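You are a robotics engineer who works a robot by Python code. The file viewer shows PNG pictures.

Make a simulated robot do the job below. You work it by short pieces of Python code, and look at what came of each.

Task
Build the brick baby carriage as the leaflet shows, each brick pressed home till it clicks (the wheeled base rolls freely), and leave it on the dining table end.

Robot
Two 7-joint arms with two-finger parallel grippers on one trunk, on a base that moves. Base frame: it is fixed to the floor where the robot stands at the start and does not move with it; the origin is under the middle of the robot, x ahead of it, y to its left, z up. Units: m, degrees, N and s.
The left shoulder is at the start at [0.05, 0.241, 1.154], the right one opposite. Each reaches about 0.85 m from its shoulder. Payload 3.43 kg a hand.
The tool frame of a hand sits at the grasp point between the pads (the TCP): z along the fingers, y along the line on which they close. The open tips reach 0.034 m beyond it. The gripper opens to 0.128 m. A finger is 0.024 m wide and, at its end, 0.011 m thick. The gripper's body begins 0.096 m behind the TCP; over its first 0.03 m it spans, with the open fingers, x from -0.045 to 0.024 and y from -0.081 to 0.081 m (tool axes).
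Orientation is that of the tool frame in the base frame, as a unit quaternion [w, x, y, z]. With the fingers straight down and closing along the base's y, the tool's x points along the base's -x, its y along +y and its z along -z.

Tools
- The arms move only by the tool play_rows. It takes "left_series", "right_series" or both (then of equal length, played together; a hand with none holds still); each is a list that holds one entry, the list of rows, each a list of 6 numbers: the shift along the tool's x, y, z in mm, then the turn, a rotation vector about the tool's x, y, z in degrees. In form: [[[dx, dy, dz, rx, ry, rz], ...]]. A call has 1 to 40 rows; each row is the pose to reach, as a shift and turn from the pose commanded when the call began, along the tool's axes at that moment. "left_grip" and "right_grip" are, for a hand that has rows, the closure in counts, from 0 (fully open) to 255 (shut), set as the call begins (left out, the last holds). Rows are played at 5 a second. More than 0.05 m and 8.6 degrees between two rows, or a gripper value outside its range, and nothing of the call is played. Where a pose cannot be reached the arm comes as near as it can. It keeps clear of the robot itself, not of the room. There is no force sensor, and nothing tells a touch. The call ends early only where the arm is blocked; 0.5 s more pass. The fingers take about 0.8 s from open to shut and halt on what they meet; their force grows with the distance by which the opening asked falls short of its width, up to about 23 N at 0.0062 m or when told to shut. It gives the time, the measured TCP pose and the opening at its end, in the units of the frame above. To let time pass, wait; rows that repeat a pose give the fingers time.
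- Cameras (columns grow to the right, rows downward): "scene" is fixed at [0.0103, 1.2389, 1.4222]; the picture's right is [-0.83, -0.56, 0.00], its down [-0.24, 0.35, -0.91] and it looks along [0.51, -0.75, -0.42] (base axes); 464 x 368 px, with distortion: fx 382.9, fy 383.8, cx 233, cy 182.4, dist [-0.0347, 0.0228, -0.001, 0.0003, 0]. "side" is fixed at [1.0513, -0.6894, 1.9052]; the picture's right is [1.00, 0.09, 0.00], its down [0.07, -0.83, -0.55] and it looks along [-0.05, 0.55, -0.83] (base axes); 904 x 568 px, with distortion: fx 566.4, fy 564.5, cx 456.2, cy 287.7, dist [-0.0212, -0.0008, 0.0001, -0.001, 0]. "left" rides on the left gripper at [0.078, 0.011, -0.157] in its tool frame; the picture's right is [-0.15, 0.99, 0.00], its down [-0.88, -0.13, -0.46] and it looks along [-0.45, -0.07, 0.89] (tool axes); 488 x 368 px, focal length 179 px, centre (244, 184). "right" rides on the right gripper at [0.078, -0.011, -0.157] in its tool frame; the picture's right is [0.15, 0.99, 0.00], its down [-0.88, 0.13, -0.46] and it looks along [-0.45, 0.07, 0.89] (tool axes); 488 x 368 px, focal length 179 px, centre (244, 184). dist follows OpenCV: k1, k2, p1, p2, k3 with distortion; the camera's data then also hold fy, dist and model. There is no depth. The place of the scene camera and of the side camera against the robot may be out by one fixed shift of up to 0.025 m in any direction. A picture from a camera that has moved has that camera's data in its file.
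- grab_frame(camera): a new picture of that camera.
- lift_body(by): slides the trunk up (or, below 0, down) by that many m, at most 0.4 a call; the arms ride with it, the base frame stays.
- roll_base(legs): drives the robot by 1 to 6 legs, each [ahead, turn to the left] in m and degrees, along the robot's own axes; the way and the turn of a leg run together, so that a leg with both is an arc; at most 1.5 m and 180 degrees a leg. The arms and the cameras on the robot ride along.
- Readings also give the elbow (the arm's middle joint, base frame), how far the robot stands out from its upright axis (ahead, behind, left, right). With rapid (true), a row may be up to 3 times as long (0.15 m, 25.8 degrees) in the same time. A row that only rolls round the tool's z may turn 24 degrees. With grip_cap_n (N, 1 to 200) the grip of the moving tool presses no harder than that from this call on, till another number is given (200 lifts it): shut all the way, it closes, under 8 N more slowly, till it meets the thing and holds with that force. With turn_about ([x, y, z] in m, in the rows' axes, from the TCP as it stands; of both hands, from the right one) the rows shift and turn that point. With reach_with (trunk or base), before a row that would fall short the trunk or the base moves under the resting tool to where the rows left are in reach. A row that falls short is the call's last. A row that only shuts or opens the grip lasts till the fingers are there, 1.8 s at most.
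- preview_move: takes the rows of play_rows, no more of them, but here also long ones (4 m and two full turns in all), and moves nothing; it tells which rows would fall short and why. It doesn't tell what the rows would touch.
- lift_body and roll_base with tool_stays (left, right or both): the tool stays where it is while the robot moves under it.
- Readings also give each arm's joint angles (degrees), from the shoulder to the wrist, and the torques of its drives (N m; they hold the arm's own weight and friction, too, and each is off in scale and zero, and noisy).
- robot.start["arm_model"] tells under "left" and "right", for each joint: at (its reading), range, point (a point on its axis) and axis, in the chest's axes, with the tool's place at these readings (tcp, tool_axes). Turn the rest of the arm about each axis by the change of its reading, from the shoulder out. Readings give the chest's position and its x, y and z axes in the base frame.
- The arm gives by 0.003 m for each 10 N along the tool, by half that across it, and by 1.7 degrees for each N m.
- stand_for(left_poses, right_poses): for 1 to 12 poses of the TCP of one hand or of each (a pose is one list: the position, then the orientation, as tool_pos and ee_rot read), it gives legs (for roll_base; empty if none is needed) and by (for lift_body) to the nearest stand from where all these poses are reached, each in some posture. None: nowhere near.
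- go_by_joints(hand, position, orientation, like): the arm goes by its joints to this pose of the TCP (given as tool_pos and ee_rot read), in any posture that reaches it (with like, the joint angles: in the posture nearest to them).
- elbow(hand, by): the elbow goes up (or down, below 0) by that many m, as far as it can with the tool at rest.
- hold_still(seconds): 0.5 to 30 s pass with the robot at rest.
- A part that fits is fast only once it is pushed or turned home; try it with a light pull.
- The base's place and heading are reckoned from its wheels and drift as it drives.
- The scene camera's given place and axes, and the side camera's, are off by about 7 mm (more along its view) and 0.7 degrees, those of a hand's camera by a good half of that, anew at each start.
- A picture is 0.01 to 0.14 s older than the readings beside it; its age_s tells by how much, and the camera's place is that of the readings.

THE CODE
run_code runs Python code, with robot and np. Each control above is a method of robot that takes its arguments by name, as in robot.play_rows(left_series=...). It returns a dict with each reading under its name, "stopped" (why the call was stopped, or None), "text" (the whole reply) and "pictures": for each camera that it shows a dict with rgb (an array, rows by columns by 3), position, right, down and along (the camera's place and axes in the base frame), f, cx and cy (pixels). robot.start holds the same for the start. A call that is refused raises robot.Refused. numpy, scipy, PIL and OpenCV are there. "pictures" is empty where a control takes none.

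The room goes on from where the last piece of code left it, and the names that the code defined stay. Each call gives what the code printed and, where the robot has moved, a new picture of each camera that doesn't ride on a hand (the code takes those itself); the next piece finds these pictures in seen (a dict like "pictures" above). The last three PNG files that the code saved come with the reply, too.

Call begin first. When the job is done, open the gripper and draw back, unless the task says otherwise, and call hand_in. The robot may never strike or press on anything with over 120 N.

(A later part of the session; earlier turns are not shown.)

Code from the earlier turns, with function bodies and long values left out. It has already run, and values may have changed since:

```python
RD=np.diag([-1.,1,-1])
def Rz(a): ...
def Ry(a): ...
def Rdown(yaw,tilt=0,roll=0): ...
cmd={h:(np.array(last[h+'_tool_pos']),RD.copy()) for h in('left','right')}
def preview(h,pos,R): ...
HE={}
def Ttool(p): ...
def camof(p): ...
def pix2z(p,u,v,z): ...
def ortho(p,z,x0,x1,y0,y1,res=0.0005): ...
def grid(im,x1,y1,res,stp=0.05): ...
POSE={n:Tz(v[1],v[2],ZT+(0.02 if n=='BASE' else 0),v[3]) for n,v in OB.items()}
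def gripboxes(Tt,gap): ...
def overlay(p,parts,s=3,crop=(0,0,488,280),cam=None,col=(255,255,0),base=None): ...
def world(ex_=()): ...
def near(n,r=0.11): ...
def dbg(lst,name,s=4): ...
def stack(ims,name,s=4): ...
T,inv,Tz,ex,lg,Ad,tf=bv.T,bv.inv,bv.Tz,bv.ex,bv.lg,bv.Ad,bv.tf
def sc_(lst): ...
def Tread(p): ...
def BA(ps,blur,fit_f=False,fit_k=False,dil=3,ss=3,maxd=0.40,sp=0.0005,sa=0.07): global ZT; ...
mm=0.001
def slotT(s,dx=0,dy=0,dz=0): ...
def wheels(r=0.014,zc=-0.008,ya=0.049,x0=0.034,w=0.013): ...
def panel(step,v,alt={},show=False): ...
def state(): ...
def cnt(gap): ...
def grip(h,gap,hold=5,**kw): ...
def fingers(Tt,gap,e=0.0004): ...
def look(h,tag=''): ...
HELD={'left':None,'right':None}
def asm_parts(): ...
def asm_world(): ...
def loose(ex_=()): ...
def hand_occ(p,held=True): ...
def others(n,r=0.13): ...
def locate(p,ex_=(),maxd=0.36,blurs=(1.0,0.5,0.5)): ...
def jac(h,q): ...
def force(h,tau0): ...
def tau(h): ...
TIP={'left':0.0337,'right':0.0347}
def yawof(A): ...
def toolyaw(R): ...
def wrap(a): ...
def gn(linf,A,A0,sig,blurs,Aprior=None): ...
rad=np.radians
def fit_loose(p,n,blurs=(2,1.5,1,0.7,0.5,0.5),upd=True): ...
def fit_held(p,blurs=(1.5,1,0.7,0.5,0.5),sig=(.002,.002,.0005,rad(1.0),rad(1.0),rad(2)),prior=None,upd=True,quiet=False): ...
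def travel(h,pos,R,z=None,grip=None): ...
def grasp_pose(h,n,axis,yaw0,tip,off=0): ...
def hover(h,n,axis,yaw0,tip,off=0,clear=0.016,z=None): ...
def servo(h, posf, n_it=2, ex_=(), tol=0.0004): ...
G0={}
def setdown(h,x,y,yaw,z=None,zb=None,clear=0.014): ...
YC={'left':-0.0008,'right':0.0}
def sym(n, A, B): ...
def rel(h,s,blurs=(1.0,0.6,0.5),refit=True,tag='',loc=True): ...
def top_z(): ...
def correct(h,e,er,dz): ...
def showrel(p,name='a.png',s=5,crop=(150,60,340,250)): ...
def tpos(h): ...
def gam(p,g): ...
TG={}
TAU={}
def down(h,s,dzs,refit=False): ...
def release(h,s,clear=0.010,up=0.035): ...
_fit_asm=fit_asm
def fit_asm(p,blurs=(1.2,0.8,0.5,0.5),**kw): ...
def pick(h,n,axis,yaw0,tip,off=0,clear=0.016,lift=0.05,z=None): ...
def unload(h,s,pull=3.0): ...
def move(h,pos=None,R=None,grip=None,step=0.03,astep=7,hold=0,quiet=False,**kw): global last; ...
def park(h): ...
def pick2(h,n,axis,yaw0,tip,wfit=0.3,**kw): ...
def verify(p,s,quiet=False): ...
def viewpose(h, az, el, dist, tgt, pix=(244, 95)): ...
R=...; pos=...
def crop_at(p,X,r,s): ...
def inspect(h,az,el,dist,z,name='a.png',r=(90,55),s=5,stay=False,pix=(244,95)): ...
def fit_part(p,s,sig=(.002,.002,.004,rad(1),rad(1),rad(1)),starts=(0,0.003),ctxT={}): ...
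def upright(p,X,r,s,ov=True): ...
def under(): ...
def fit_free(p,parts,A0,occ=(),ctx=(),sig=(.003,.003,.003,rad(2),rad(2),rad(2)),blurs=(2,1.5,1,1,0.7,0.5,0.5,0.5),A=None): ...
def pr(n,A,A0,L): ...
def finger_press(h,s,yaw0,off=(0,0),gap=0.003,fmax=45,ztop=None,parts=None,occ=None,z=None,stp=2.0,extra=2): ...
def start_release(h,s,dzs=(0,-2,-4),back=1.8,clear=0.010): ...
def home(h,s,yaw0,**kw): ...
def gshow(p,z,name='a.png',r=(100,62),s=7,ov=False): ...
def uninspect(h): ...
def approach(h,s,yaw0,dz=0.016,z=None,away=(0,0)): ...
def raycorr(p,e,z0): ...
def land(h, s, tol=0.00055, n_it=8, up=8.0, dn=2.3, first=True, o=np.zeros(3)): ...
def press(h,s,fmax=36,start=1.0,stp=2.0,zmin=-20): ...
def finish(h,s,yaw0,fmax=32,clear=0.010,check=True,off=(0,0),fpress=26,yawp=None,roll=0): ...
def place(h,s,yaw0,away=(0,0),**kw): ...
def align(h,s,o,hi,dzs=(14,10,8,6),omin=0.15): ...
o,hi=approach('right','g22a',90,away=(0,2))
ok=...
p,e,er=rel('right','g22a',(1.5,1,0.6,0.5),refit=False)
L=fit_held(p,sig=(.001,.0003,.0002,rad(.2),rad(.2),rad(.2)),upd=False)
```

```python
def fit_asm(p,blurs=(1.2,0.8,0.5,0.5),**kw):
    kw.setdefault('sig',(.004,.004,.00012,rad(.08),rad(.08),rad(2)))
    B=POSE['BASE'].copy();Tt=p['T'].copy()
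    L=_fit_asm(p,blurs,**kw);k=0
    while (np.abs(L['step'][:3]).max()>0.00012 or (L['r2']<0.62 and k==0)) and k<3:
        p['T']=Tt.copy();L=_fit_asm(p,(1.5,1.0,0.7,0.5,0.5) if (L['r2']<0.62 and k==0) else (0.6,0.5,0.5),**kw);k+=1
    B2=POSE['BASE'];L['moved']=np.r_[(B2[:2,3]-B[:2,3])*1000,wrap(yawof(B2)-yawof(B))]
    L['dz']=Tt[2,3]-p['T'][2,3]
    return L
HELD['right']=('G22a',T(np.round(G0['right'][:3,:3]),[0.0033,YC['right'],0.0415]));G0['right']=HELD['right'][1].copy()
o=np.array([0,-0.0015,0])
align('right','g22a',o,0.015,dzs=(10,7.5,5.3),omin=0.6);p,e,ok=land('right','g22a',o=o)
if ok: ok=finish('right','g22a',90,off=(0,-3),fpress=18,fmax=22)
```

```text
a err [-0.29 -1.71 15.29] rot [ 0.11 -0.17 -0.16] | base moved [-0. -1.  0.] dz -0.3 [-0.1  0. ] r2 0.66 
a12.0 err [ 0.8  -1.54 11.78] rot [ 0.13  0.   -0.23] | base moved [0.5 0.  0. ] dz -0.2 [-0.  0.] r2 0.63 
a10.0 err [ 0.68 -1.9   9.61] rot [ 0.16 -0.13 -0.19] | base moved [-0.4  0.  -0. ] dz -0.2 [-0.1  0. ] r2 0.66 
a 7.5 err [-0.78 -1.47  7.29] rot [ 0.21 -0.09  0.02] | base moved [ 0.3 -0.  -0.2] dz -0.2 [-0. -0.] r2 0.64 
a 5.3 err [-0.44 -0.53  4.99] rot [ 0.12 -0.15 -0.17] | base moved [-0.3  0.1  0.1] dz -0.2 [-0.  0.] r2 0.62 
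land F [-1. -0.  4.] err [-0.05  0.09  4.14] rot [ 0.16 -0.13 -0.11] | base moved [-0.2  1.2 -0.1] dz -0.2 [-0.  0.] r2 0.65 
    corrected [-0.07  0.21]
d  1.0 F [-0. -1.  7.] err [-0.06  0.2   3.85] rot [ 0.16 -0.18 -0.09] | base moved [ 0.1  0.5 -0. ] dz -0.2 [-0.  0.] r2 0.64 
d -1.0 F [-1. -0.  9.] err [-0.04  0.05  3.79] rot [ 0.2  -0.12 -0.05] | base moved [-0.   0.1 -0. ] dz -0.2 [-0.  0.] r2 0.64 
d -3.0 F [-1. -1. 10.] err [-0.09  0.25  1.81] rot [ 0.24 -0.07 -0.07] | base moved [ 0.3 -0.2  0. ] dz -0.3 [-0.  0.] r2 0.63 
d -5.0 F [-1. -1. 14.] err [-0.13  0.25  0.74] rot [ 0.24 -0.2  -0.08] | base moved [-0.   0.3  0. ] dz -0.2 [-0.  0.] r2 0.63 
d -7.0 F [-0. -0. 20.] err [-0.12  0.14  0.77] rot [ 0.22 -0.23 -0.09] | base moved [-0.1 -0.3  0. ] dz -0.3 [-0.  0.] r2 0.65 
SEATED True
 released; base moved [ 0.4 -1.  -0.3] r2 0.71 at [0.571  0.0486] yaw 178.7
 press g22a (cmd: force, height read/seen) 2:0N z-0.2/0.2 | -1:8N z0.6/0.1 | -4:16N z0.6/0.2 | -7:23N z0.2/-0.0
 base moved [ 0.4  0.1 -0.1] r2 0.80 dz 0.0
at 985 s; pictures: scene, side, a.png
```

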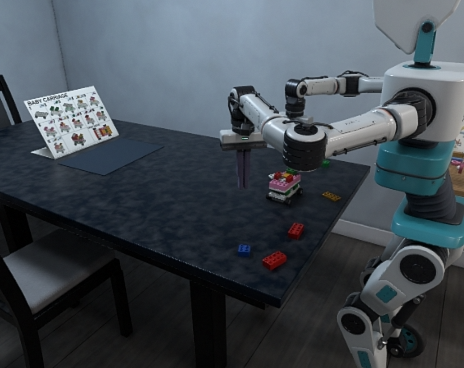

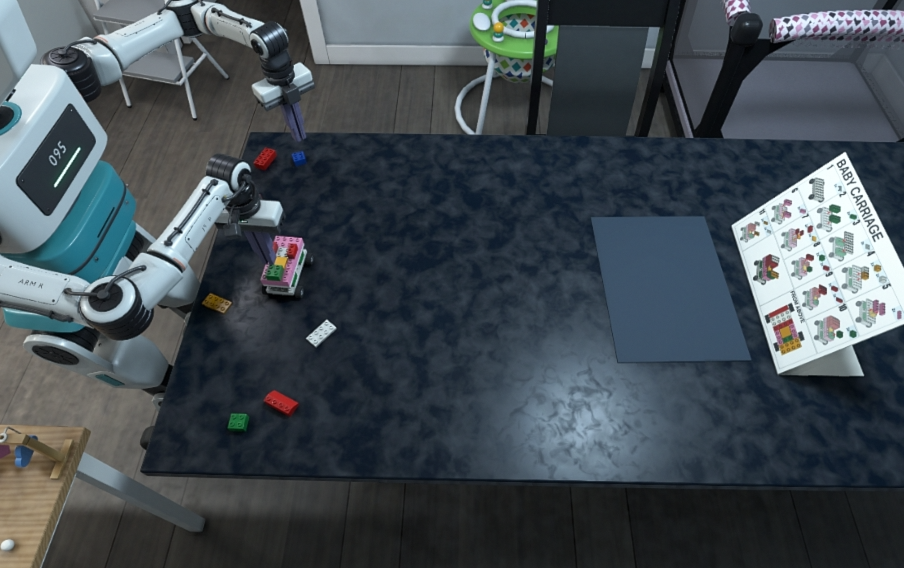

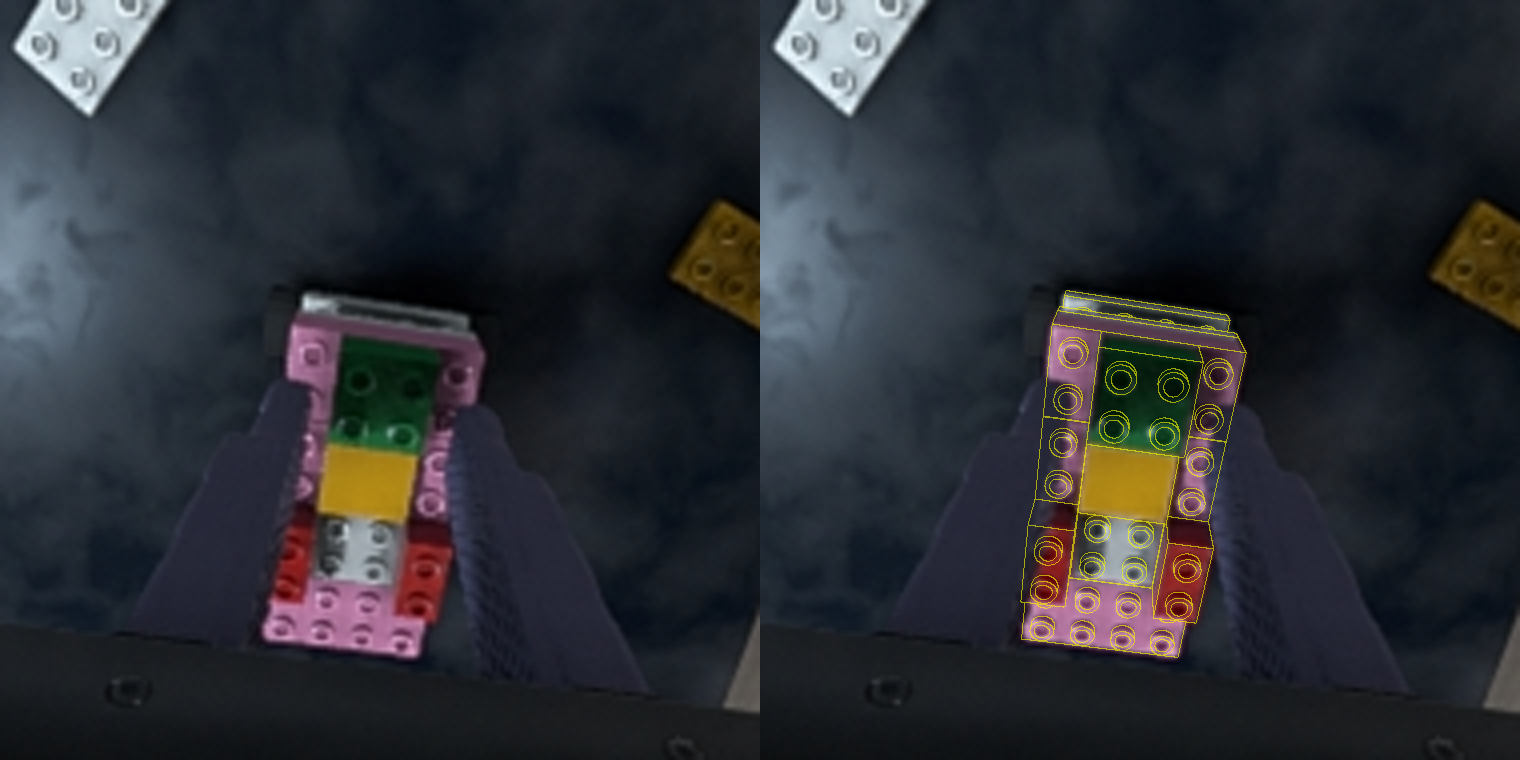

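```python
park('right')
move('left',[0.49,0.30,0.86],Rdown(0),quiet=True)
p,L=pick2('left','R24a','y',0,0.007,off=-0.002,wfit=0.7,z=0.85,lift=0.04)
stack([L['dbg']],'b.png',5)
move('left',[0.48,0.26,0.87],quiet=True)
ok=place('left','r24a',-90,away=(0,-2),off=(0,4),fpress=30,fmax=30)
```

```text
fit R24a shift [-0.   0.4] dyaw -0.0 r2 0.64 n 1543
 finger clearance 84.4 mm to R24b
 fit R24a shift [ 0.1 -0.1] dyaw -0.0 r2 0.63 n 1668
 at grasp, off by [ 0.3 -0.3  0.3]
 gap 62.7 expected in tool [ 1.9 -0.8 40.6]
 held R24a in tool [ 1.3 -0.8 41.3] change [ 0.68 -0.03 -0.68] [ 0.16 -0.05 -0.02] r2 0.59 n 1865 sd [0.09 0.09 0.19] [0.23 0.17 0.11]
 use [ 1.47 -0.8  41.07]
a err [ 1.52  1.62 29.17] rot [0.02 0.05 0.11] | base moved [-1.6  0.9 -0. ] dz -0.4 [-0.   0.1] r2 0.86 
a28.0 err [ 0.2   2.28 28.45] rot [-0.04  0.06  0.11] | base moved [ 0.3 -0.2  0. ] dz -0.1 [-0.  0.] r2 0.86 
a14.0 err [-0.12  2.71 14.16] rot [-0.1   0.03  0.09] | base moved [-0.1  0.4 -0. ] dz -0.3 [-0.1  0. ] r2 0.85 
a10.0 err [ 0.16  1.65 10.64] rot [-0.12  0.09  0.13] | base moved [-0.7 -1.1 -0. ] dz 0.1 [-0.1  0.1] r2 0.85 
a 8.0 err [0.7  0.69 8.47] rot [-0.14  0.05  0.05] | base moved [ 0.6 -0.1  0.1] dz 0.0 [-0.1  0.1] r2 0.84 
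a 6.0 err [0.52 0.03 6.24] rot [-0.06  0.08  0.1 ] | base moved [-0.1  0.5 -0.1] dz -0.2 [-0.1  0.1] r2 0.85 
land F [-3.  0.  5.] err [0.56 0.23 3.87] rot [-0.03  0.32  0.  ] | base moved [ 1.  -1.6  0.1] dz -0.2 [-0.1  0.1] r2 0.83 
    corrected [0.56 0.21]
 up err [0.54 0.59 8.  ] rot [-0.14  0.09  0.37] | base moved [-0.3 -0.1 -0.4] dz 0.1 [-0.1  0.1] r2 0.84 
 up err [-0.14  1.28  8.07] rot [-0.1   0.09  0.37] | base moved [-0.   0.3  0. ] dz -0.2 [-0.1  0.1] r2 0.84 
land F [-2.  1.  5.] err [0.16 0.12 3.76] rot [-0.2   0.07 -0.01] | base moved [0.3 0.  0.3] dz 0.2 [-0.1  0.1] r2 0.83 
    corrected [0.17 0.13]
d  1.0 F [-0. -1.  6.] err [ 0.11 -0.14  3.33] rot [-0.13 -0.06 -0.02] | base moved [ 0.   1.1 -0. ] dz -0.1 [-0.1  0.1] r2 0.83 
d -1.0 F [ 1. -0.  7.] err [0.06 0.1  3.7 ] rot [-0.18 -0.2   0.03] | base moved [-0.5 -0.9 -0.1] dz 0.4 [-0.2  0.1] r2 0.83 
d -3.0 F [ 0. -0. 11.] err [0.22 0.06 3.44] rot [-0.26 -0.3  -0.07] | base moved [ 1.1 -1.1  0.2] dz 0.2 [-0.1  0.1] r2 0.82 
d -5.0 F [-2.  1. 16.] err [0.11 0.08 3.3 ] rot [-0.25 -0.18 -0.  ] | base moved [ 0.1 -0.2 -0.1] dz 0.2 [-0.1  0.1] r2 0.83 
d -7.0 F [-3.  1. 19.] err [0.1  0.07 3.04] rot [-0.28 -0.19  0.02] | base moved [-2.  -0.9 -0. ] dz 0.2 [-0.2  0.1] r2 0.84 
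d -9.0 F [-3. -0. 19.] err [ 0.07 -0.13  0.63] rot [-0.3  -0.27  0.05] | base moved [-0.1  1.1 -0. ] dz -0.2 [-0.1  0.1] r2 0.80 
d-11.0 F [-4.  1. 21.] err [ 0.2  -0.04  0.2 ] rot [-0.3  -0.07 -0.03] | base moved [ 1.  -0.4  0. ] dz 0.1 [-0.1  0.1] r2 0.80 
SEATED True
 released; base moved [ 0.1  1.9 -0.2] r2 0.79 at [0.5703 0.0489] yaw 178.7
 press r24a (cmd: force, height read/seen) 2:-0N z1.9/1.9 | -1:4N z0.1/0.1 | -4:10N z0.2/0.2 | -7:15N z0.7/0.7 | -10:22N z0.6/0.6 | -13:28N z0.4/0.4 | -16:34N z-0.0/-0.0
 base moved [ 0.5 -0.4 -0.1] r2 0.86 dz 0.3
at 1039 s; pictures: scene, side, b.png, a.png
```

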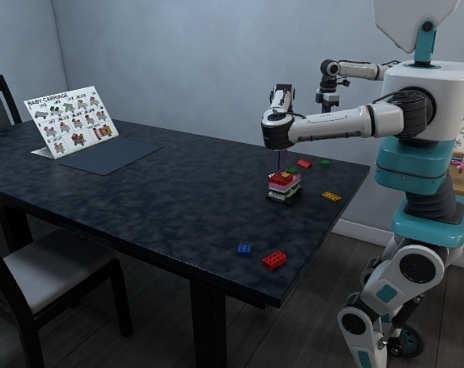

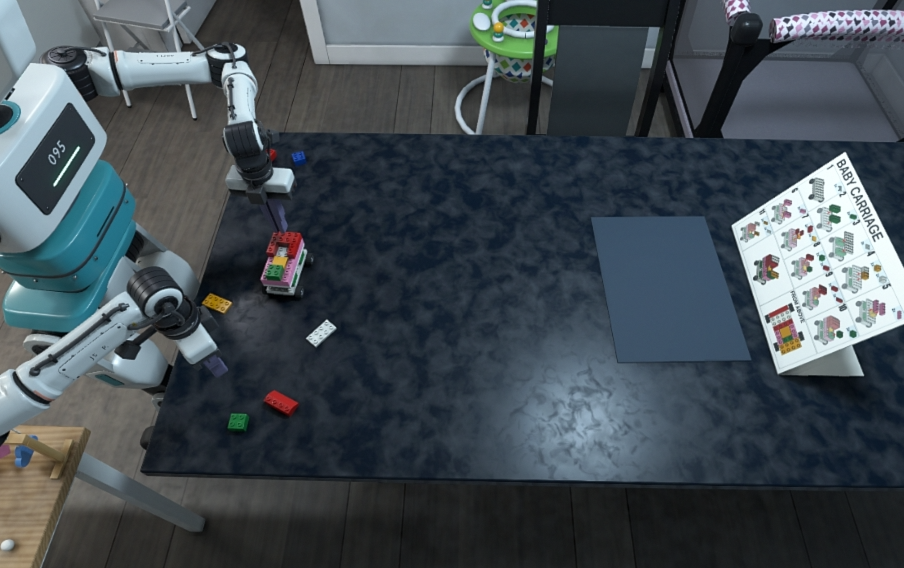

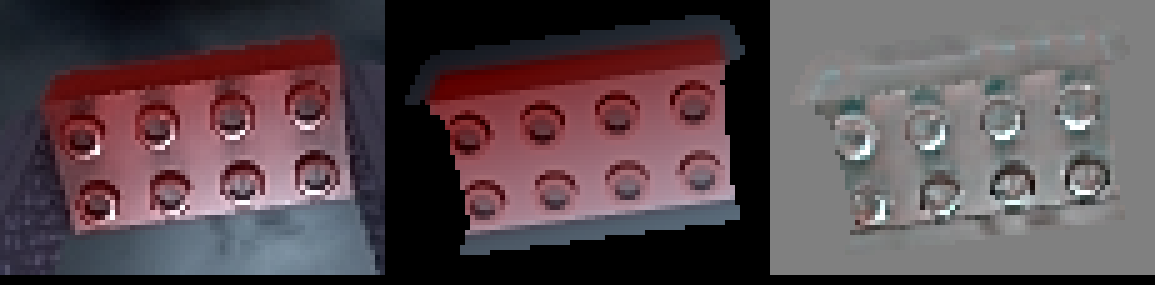

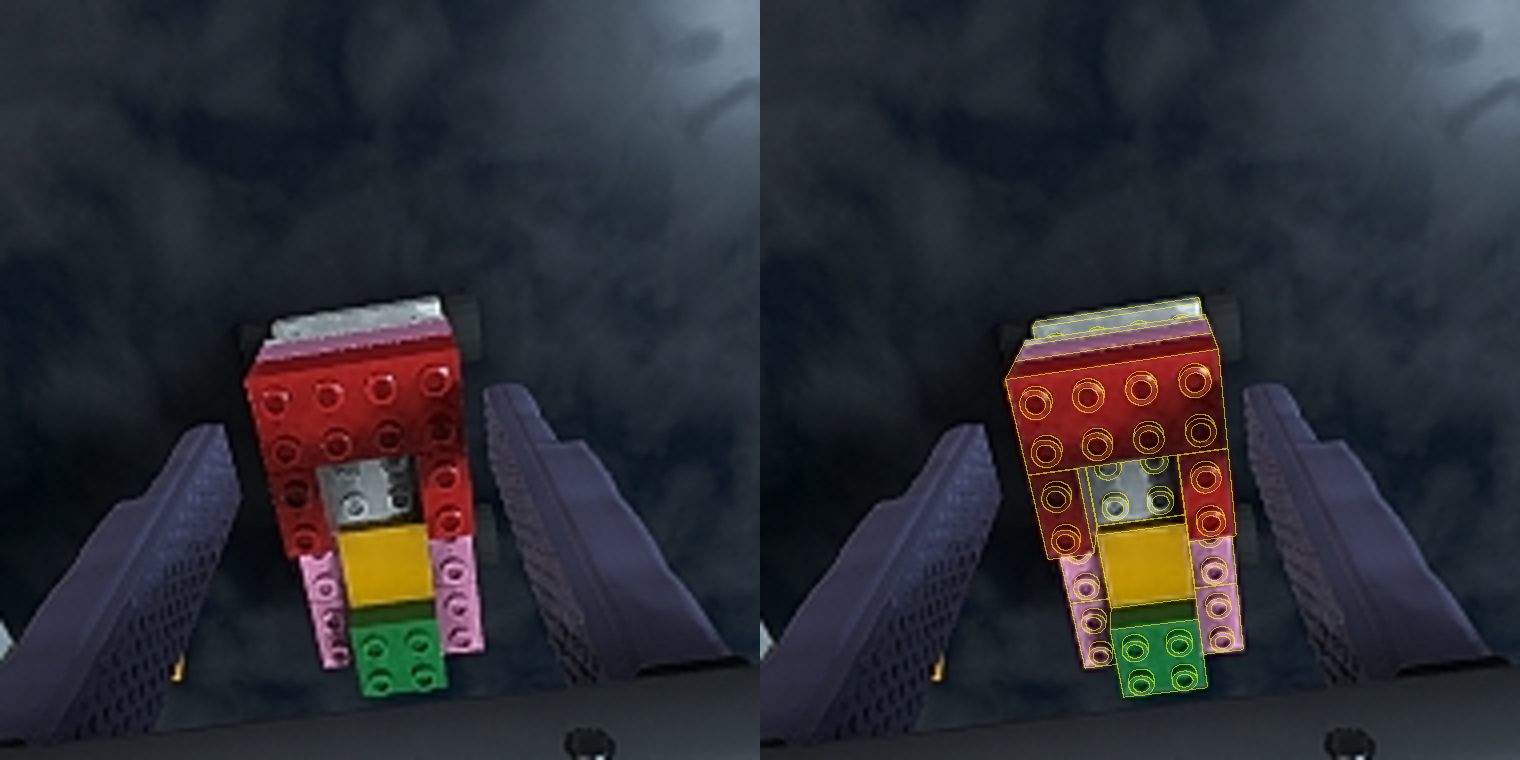

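```python
_locate=locate
def locate(p,*a,**k):
    p['k']=_locate(p,*a,**k);return p['k']
_fa=fit_asm
def fit_asm(p,blurs=(1.2,0.8,0.5,0.5),**kw):
    kw.setdefault('sig',(.004,.004,.00012 if p.get('k',0)>=2 else .0003,rad(.08),rad(.08),rad(2)));return _fa(p,blurs,**kw)
p=inspect('left',-8,14,0.19,0.845);gshow(p,0.838,r=(105,62))
```

```text
at 1045 s; pictures: scene, side, a.png
```

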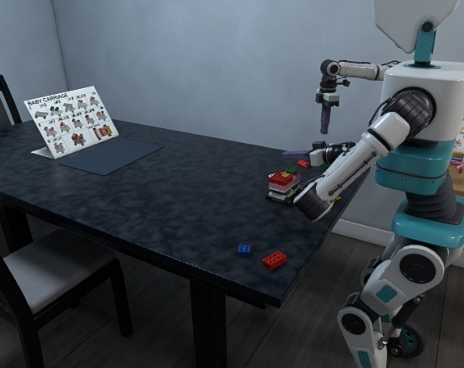

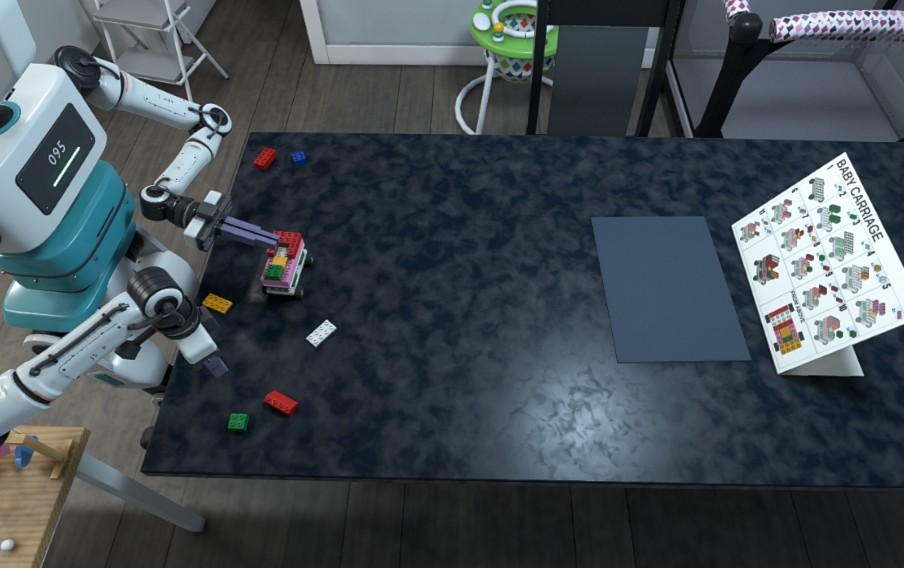

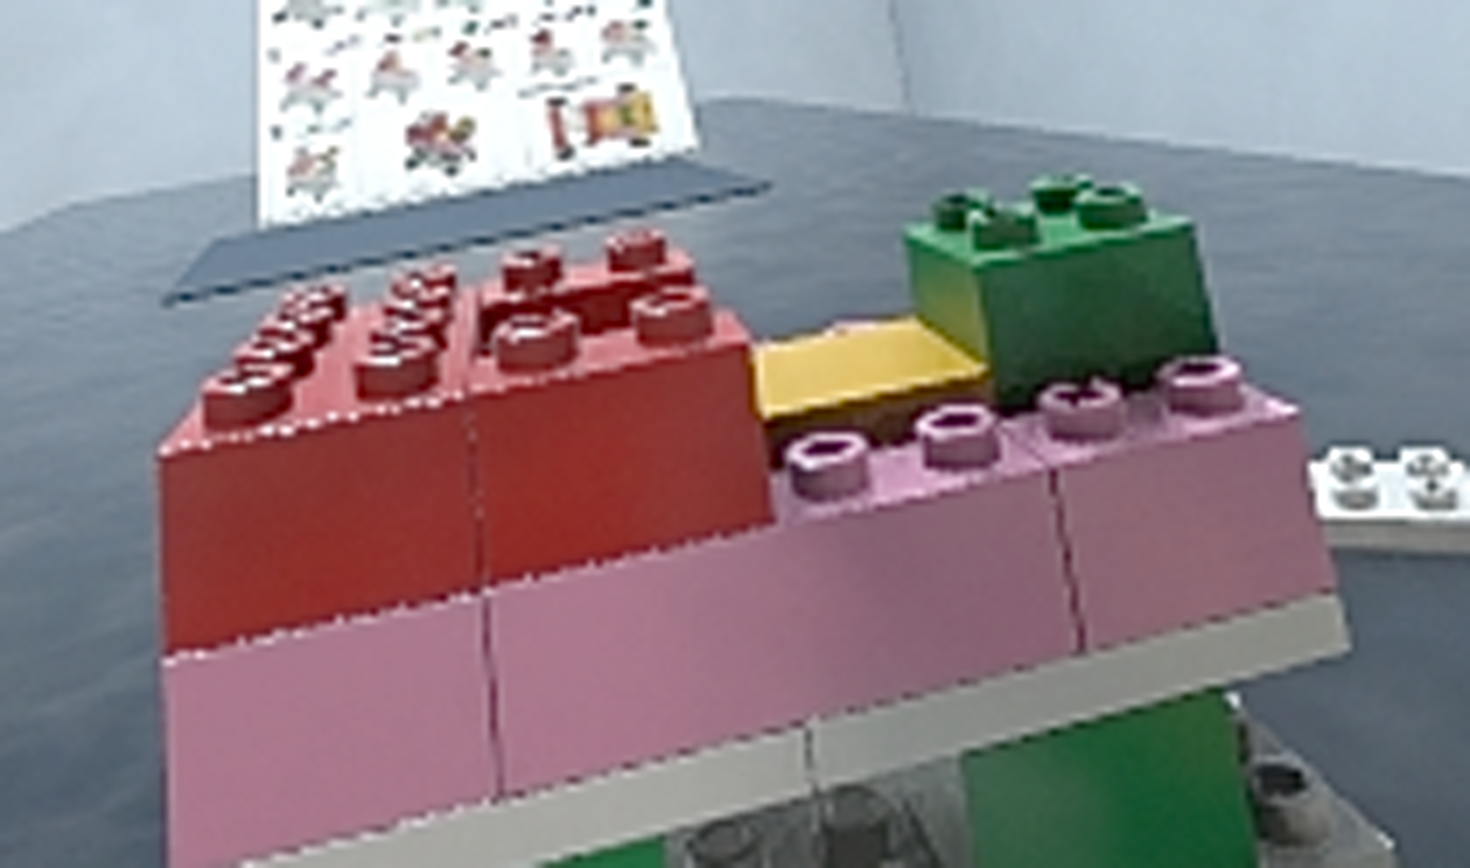

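```python
uninspect('left')
move('left',[0.47,0.42,0.87],Rdown(-15),quiet=True)
p,L=pick2('left','R24b','y',-15,0.007,wfit=0.7,z=0.86,lift=0.04)
stack([L['dbg']],'b.png',5)
move('left',[0.47,0.36,0.88],quiet=True)
ok=place('left','r24b',-90,fpress=22,fmax=28)
```

```text
fit R24b shift [-0.3 -0.2] dyaw -0.1 r2 0.68 n 1526
 finger clearance 56.0 mm to BLUE
 fit R24b shift [ 0. -0.] dyaw 0.0 r2 0.68 n 1659
 at grasp, off by [-1.3 -0.4 -0.1]
 gap 62.6 expected in tool [ 1.1 -0.8 40.7]
 held R24b in tool [ 1.  -0.9 40.8] change [ 0.14 -0.06 -0.13] [-0.05  0.19 -0.22] r2 0.60 n 1873 sd [0.09 0.09 0.19] [0.23 0.17 0.11]
 use [ 1.   -0.81 40.79]
a err [ 1.88 -1.21 26.3 ] rot [-0.39 -0.    0.02] | base moved [ 0.1  2.4 -0.1] dz 0.2 [-0.1  0. ] r2 0.84 
a27.0 err [-0.71  0.92 28.3 ] rot [-0.01  0.13 -0.02] | base moved [-0.5 -1.1  0.1] dz -0.0 [-0.2 -0. ] r2 0.84 
a14.0 err [-1.   -0.52 15.47] rot [ 0.01  0.12 -0.01] | base moved [ 0.2 -0.7 -0.1] dz 0.1 [-0.1  0. ] r2 0.86 
a10.0 err [ 0.45  0.05 11.74] rot [-0.01  0.15  0.01] | base moved [0.2 0.5 0. ] dz 0.6 [-0.1  0.1] r2 0.84 
a 8.0 err [-0.3   0.73  7.52] rot [-0.05  0.15 -0.01] | base moved [ 0.8 -0.3  0.1] dz -0.1 [-0.1 -0. ] r2 0.84 
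a 6.0 err [ 0.41 -0.02  6.65] rot [-0.03  0.18 -0.04] | base moved [-0.5 -0.5 -0. ] dz 0.4 [-0.1  0. ] r2 0.85 
land F [-1.  0.  2.] err [-0.09  0.06  3.36] rot [-0.04  0.11  0.07] | base moved [-0.5  0.2 -0.1] dz 0.3 [-0.1 -0. ] r2 0.85 
land F [-1.  2.  5.] err [-0.08  0.07  3.16] rot [-0.08  0.03  0.09] | base moved [-0.1 -0.1 -0. ] dz 0.3 [-0.1 -0. ] r2 0.85 
    corrected [-0.02  0.31]
d  1.0 F [-1.  1.  5.] err [-0.07  0.06  3.15] rot [-0.08  0.03  0.1 ] | base moved [-0. -0. -0.] dz 0.3 [-0.1 -0. ] r2 0.85 
d -1.0 F [-1.  1.  7.] err [-0.08  0.04  3.05] rot [-0.07 -0.04  0.1 ] | base moved [ 0.4 -0.6  0. ] dz -0.1 [-0.1  0. ] r2 0.85 
d -3.0 F [-0.  1.  8.] err [-0.08  0.06  2.78] rot [-0.15 -0.22  0.11] | base moved [-0.8  1.6  0.1] dz -0.3 [-0.2 -0. ] r2 0.85 
d -5.0 F [-0.  0. 12.] err [-0.07  0.05  2.41] rot [-0.22 -0.28  0.13] | base moved [ 0.5 -0.4 -0. ] dz -0.6 [-0.2 -0. ] r2 0.85 
d -7.0 F [-1.  0. 11.] err [-0.07  0.09  0.01] rot [-0.19 -0.29  0.11] | base moved [ 0.  -1.4  0. ] dz 0.5 [-0.1 -0. ] r2 0.85 
d -9.0 F [-1.  1. 16.] err [ 0.05  0.17 -0.17] rot [-0.29 -0.17  0.12] | base moved [-0.1 -0.6  0. ] dz 0.5 [-0.1 -0. ] r2 0.85 
SEATED True
 released; base moved [-0.4  1.4  0. ] r2 0.83 at [0.5698 0.0491] yaw 178.6
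 press r24b (cmd: force, height read/seen) 2:-1N z1.4/1.4 | -1:2N z0.3/0.3 | -4:10N z0.6/0.6 | -7:15N z0.7/0.7 | -10:19N z0.7/0.7 | -13:27N z0.3/0.3
 base moved [ 0.7 -0.2  0. ] r2 0.84 dz 0.2
at 1094 s; pictures: scene, side, b.png, a.png
```

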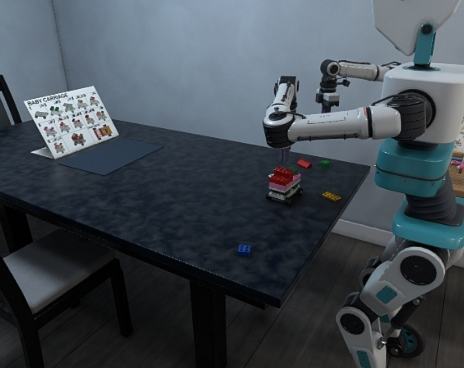

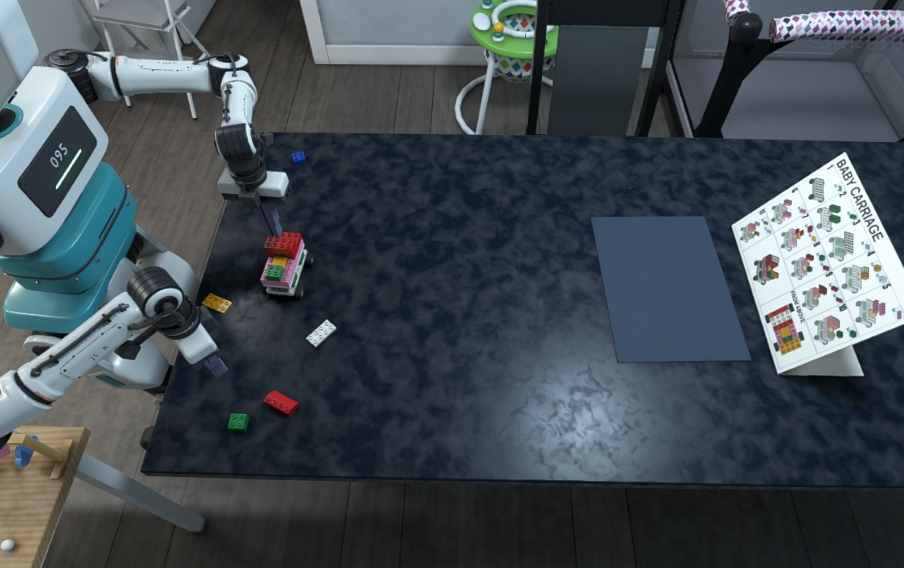

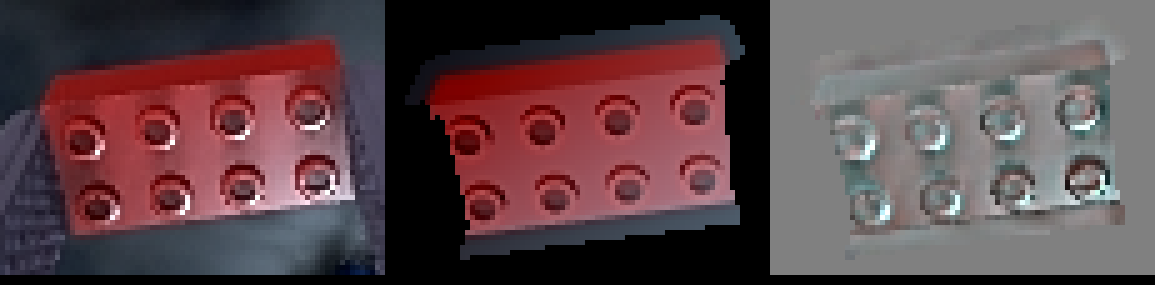

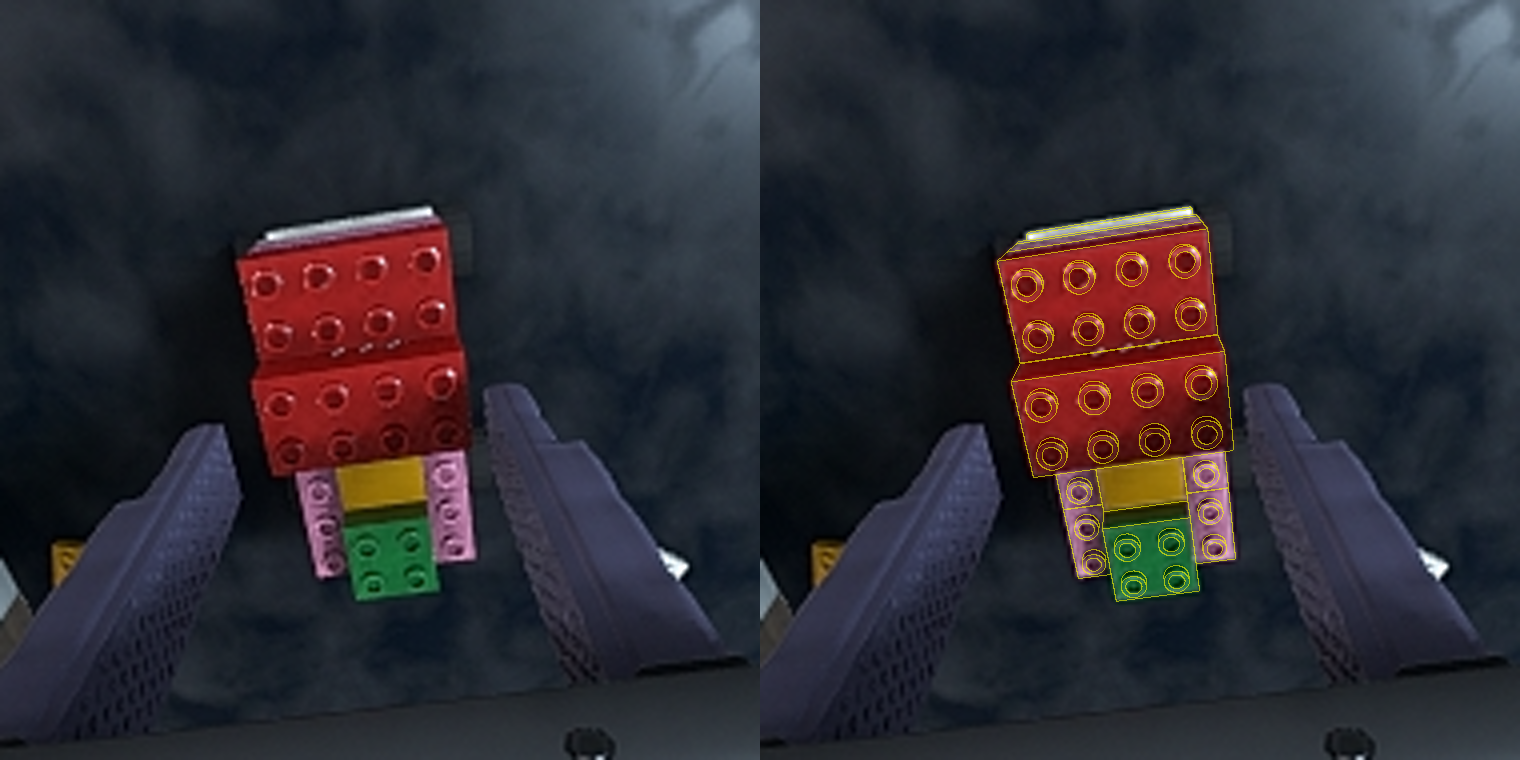

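```python
park('left')
p,L=pick2('right','SL','y',67,0.0055,off=0.002,wfit=0.7,z=0.92)
stack([L['dbg']],'b.png',5)
o,hi=approach('right','sl',90,away=(0,-2));align('right','sl',o,hi);p,e,ok=land('right','sl',o=o);showrel(p,s=4)
```

```text
fit SL shift [ 0.2 -2.4] dyaw 0.0 r2 0.74 n 1239
 finger clearance 39.1 mm to G22b
 fit SL shift [-0.2  0. ] dyaw 0.1 r2 0.76 n 1347
 at grasp, off by [ 0.8  0.6 -0.4]
 gap 62.4 expected in tool [-2.8  1.  40.6]
 held SL in tool [-3.2  0.9 39.9] change [-0.45  0.02  0.76] [-0.    1.19  0.13] r2 0.64 n 1490 sd [0.11 0.13 0.24] [0.25 0.17 0.13]
 use [-3.11  0.95 40.11]
a err [ 0.74  1.27 30.37] rot [-0.08  0.21  0.2 ] | base moved [-0.3  0.4 -0.3] dz -0.4 [ 0. -0.] r2 0.72 
a28.0 err [ 0.1   2.19 29.81] rot [-0.07  0.19  0.28] | base moved [-0.3 -0.3 -0.1] dz -0.0 [ 0. -0.] r2 0.71 
a14.0 err [-0.72  2.54 13.55] rot [-0.11 -0.02  0.19] | base moved [-0.4  0.   0.1] dz -1.6 [-0. -0.] r2 0.71 
a10.0 err [-0.51  1.89 10.02] rot [-0.1   0.01  0.15] | base moved [ 0.5 -0.   0. ] dz -1.3 [-0.  -0.1] r2 0.72 
a 8.0 err [0.08 0.94 8.2 ] rot [-0.1   0.1   0.22] | base moved [ 0.4  0.  -0.1] dz -1.4 [-0.  -0.1] r2 0.73 
a 6.0 err [-0.2  -0.57  5.26] rot [-0.19  0.06  0.19] | base moved [-1.4  0.1  0. ] dz -2.1 [-0.1 -0. ] r2 0.72 
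land F [ 0. -1.  7.] err [ 0.   -0.58  4.44] rot [ 0.13 -0.04  0.05] | base moved [ 1.5  0.5 -0. ] dz -1.1 [-0. -0.] r2 0.73 
    corrected [-0.03 -0.32]
at 1119 s; pictures: scene, side, b.png, a.png
```

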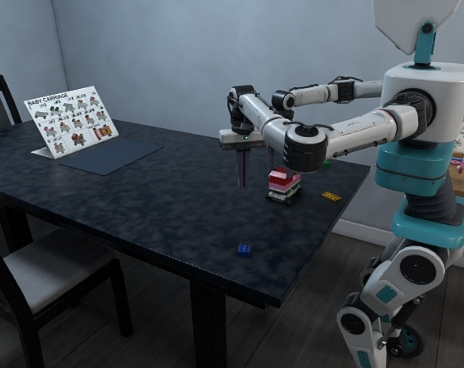

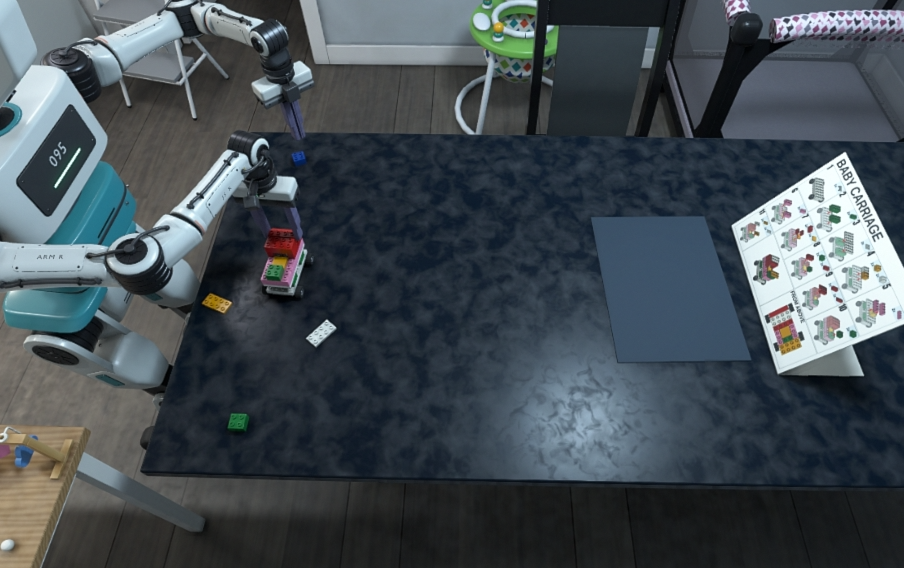

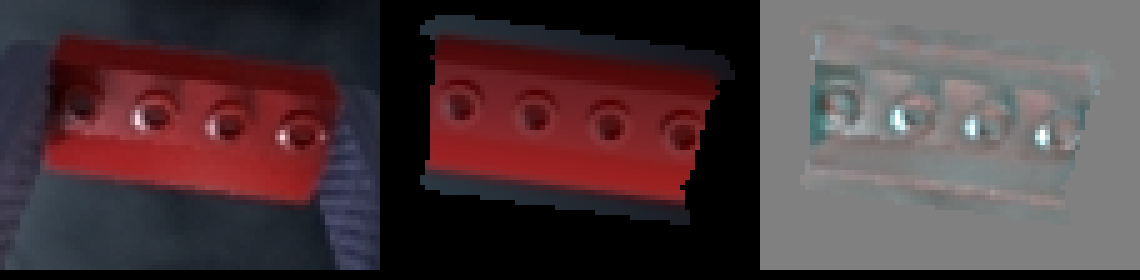

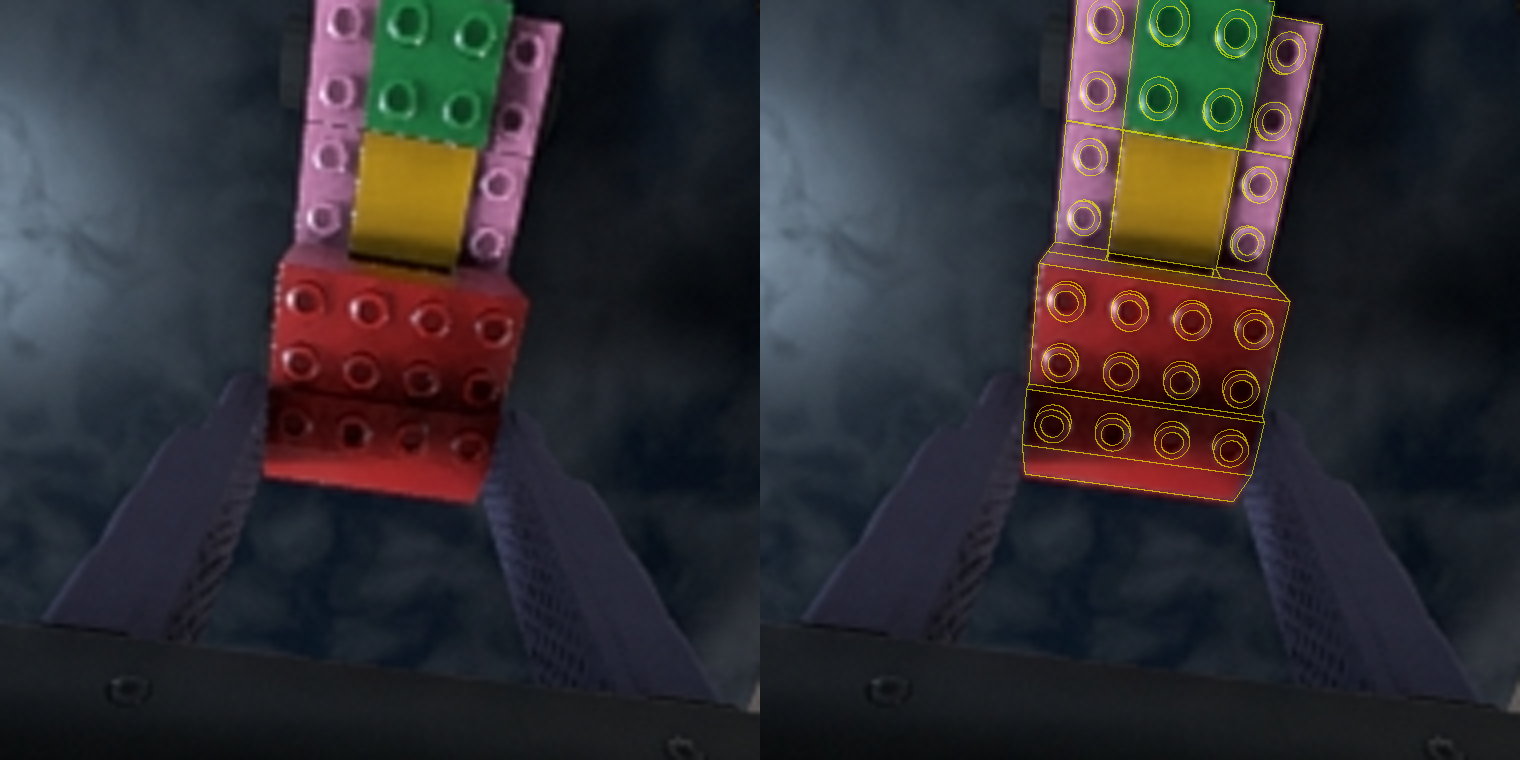

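```python
ok=finish('right','sl',90,off=(0,5),fpress=28,fmax=28)
```

```text
d  1.0 F [ 0. -0.  8.] err [ 0.   -0.58  4.43] rot [ 0.12 -0.03  0.06] | base moved [0.1 0.2 0. ] dz -1.1 [-0. -0.] r2 0.73 
d -1.0 F [-1. -0. 12.] err [ 0.   -0.56  4.22] rot [0.19 0.01 0.09] | base moved [0.1 0.3 0. ] dz -1.2 [-0. -0.] r2 0.72 
d -3.0 F [-0. -0. 17.] err [ 0.   -0.54  4.35] rot [ 0.34 -0.05  0.08] | base moved [0.  0.8 0. ] dz -1.0 [-0. -0.] r2 0.72 
d -5.0 F [ 0. -0. 22.] err [ 0.05 -0.53  4.36] rot [ 0.42 -0.14  0.03] | base moved [0.2 0.6 0.1] dz -0.8 [-0. -0.] r2 0.72 
d -7.0 F [ 0. -1. 26.] err [ 0.02 -0.54  3.78] rot [ 0.42 -0.11  0.04] | base moved [-0.5 -0.  -0. ] dz -1.5 [-0. -0.] r2 0.72 
d -9.0 F [ 0. -1. 28.] err [ 0.05 -0.57  2.43] rot [ 0.38 -0.14  0.12] | base moved [-0.2  0.8 -0. ] dz -1.6 [-0.1 -0. ] r2 0.71 
d-11.0 F [ 0. -1. 26.] err [ 0.02 -0.63  0.03] rot [ 0.31 -0.14  0.14] | base moved [-0.8 -0.1 -0. ] dz -2.0 [-0.1 -0. ] r2 0.71 
d-13.0 F [ 0. -2. 31.] err [ 0.04 -0.65 -0.17] rot [ 0.31 -0.13  0.13] | base moved [-0.  -0.4  0. ] dz -2.1 [-0.1 -0. ] r2 0.71 
SEATED True
 released; base moved [0.9 0.6 0.1] r2 0.71 at [0.5704 0.0515] yaw 178.6
 press sl (cmd: force, height read/seen) 2:-1N z2.1/0.1 | -1:3N z-0.5/-1.8 | -4:11N z-0.3/-0.3 | -7:18N z-0.3/-1.8 | -10:23N z0.0/-1.2 | -13:31N z0.4/-0.6
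 base moved [-0.5 -0.5  0. ] r2 0.74 dz -0.2
at 1142 s; pictures: scene, side, a.png
```

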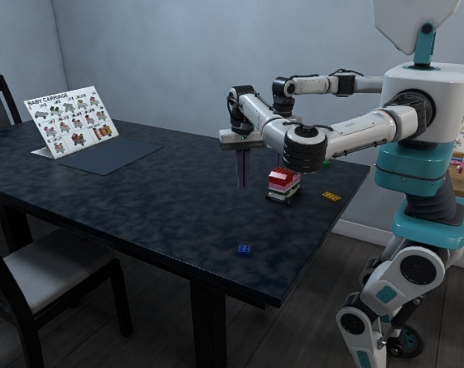

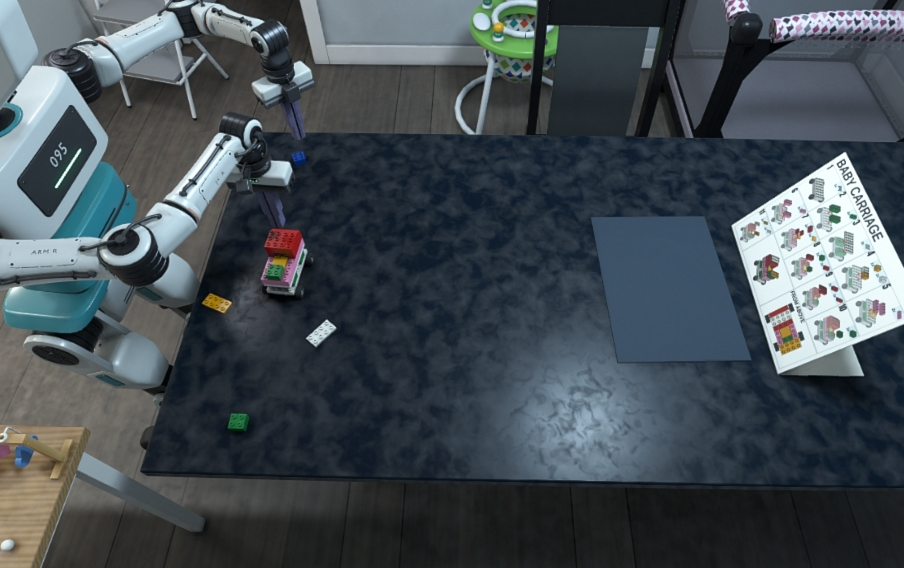

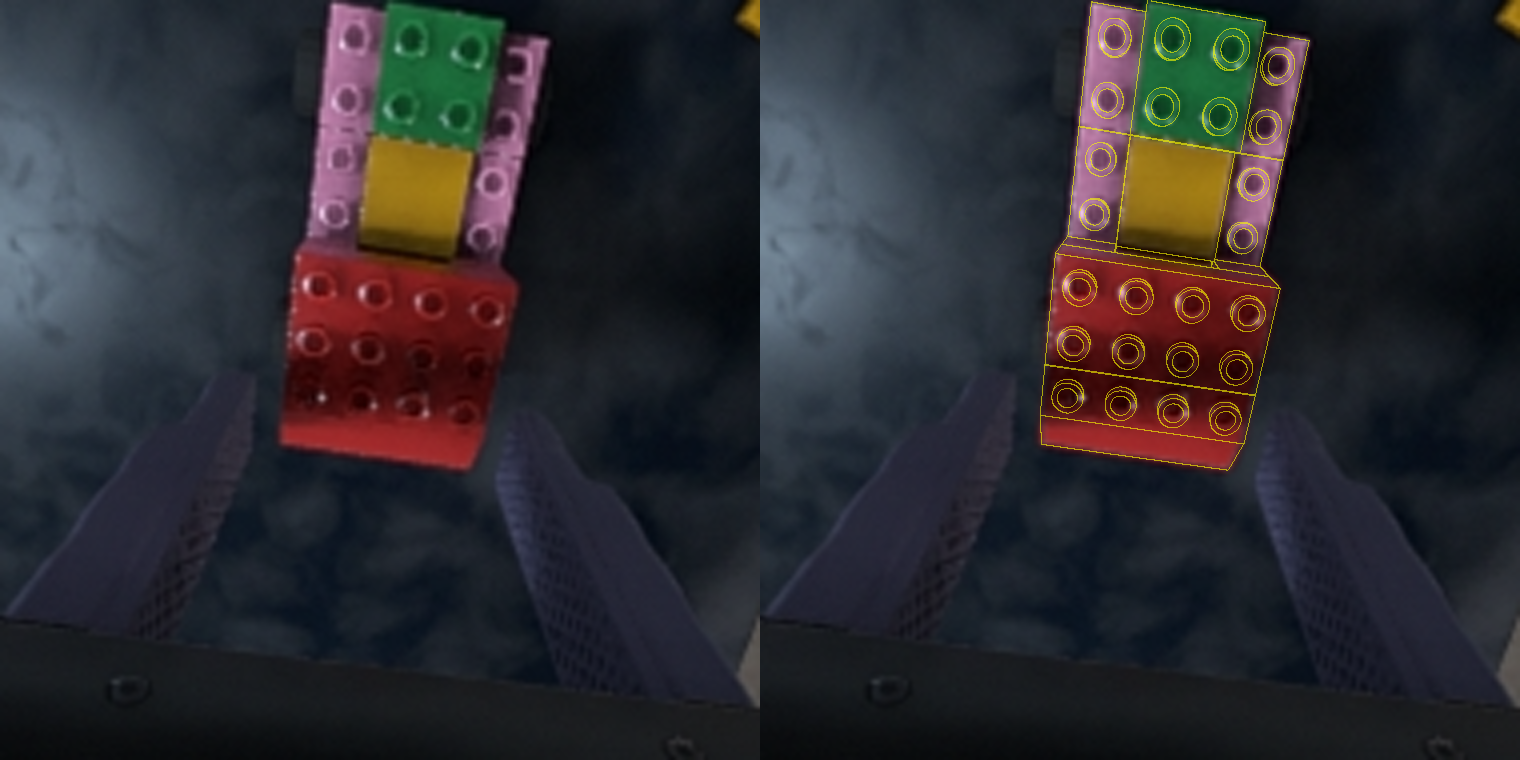

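```python
park('right')
p=inspect('left',-8,12,0.2,0.862);gshow(p,0.85,r=(105,66))
def holdpose(back=0.0):
    yb=yawof(POSE['BASE'])-180-90
    R=Rz(yb)@Ry(-42)@RD
    tip=tf(POSE['BASE'],[0,-0.038,0.0096+0.040])
    return tip-R[:,2]*(TIP['left']+back)-R[:,1]*YC['left'],R
pos,R=holdpose();print(pos,R.round(2),(pos+R@HE['left'][:3,3]).round(3));print(preview('left',pos,R))
```

```text
Traceback (most recent call last):
  File "code73", line 3, in <module>
    p=inspect('left',-8,12,0.2,0.862);gshow(p,0.85,r=(105,66))
  File "code42", line 9, in inspect
    travel(h,pos,R,z=max(pos[2]+0.03,top_z()+0.09));move(h,hold=2,quiet=True)
    ~~~~~~^^^^^^^^^^^^^^^^^^^^^^^^^^^^^^^^^^^^^^^^^
  File "code25", line 43, in travel
    if 'short' in t: raise RuntimeError(t)
                     ^^^^^^^^^^^^^^^^^^^^^
RuntimeError: left hand would fall short: row 6, 7, 8, 9, 10 (row 6: joint 4 at its end (1 is at the shoulder); short by 0.008 m and 2.0 degrees; another posture of the arm reaches the last pose; with reach_with the robot looks for a place from which the rows are in reach)
at 1146 s; pictures: scene, side
```

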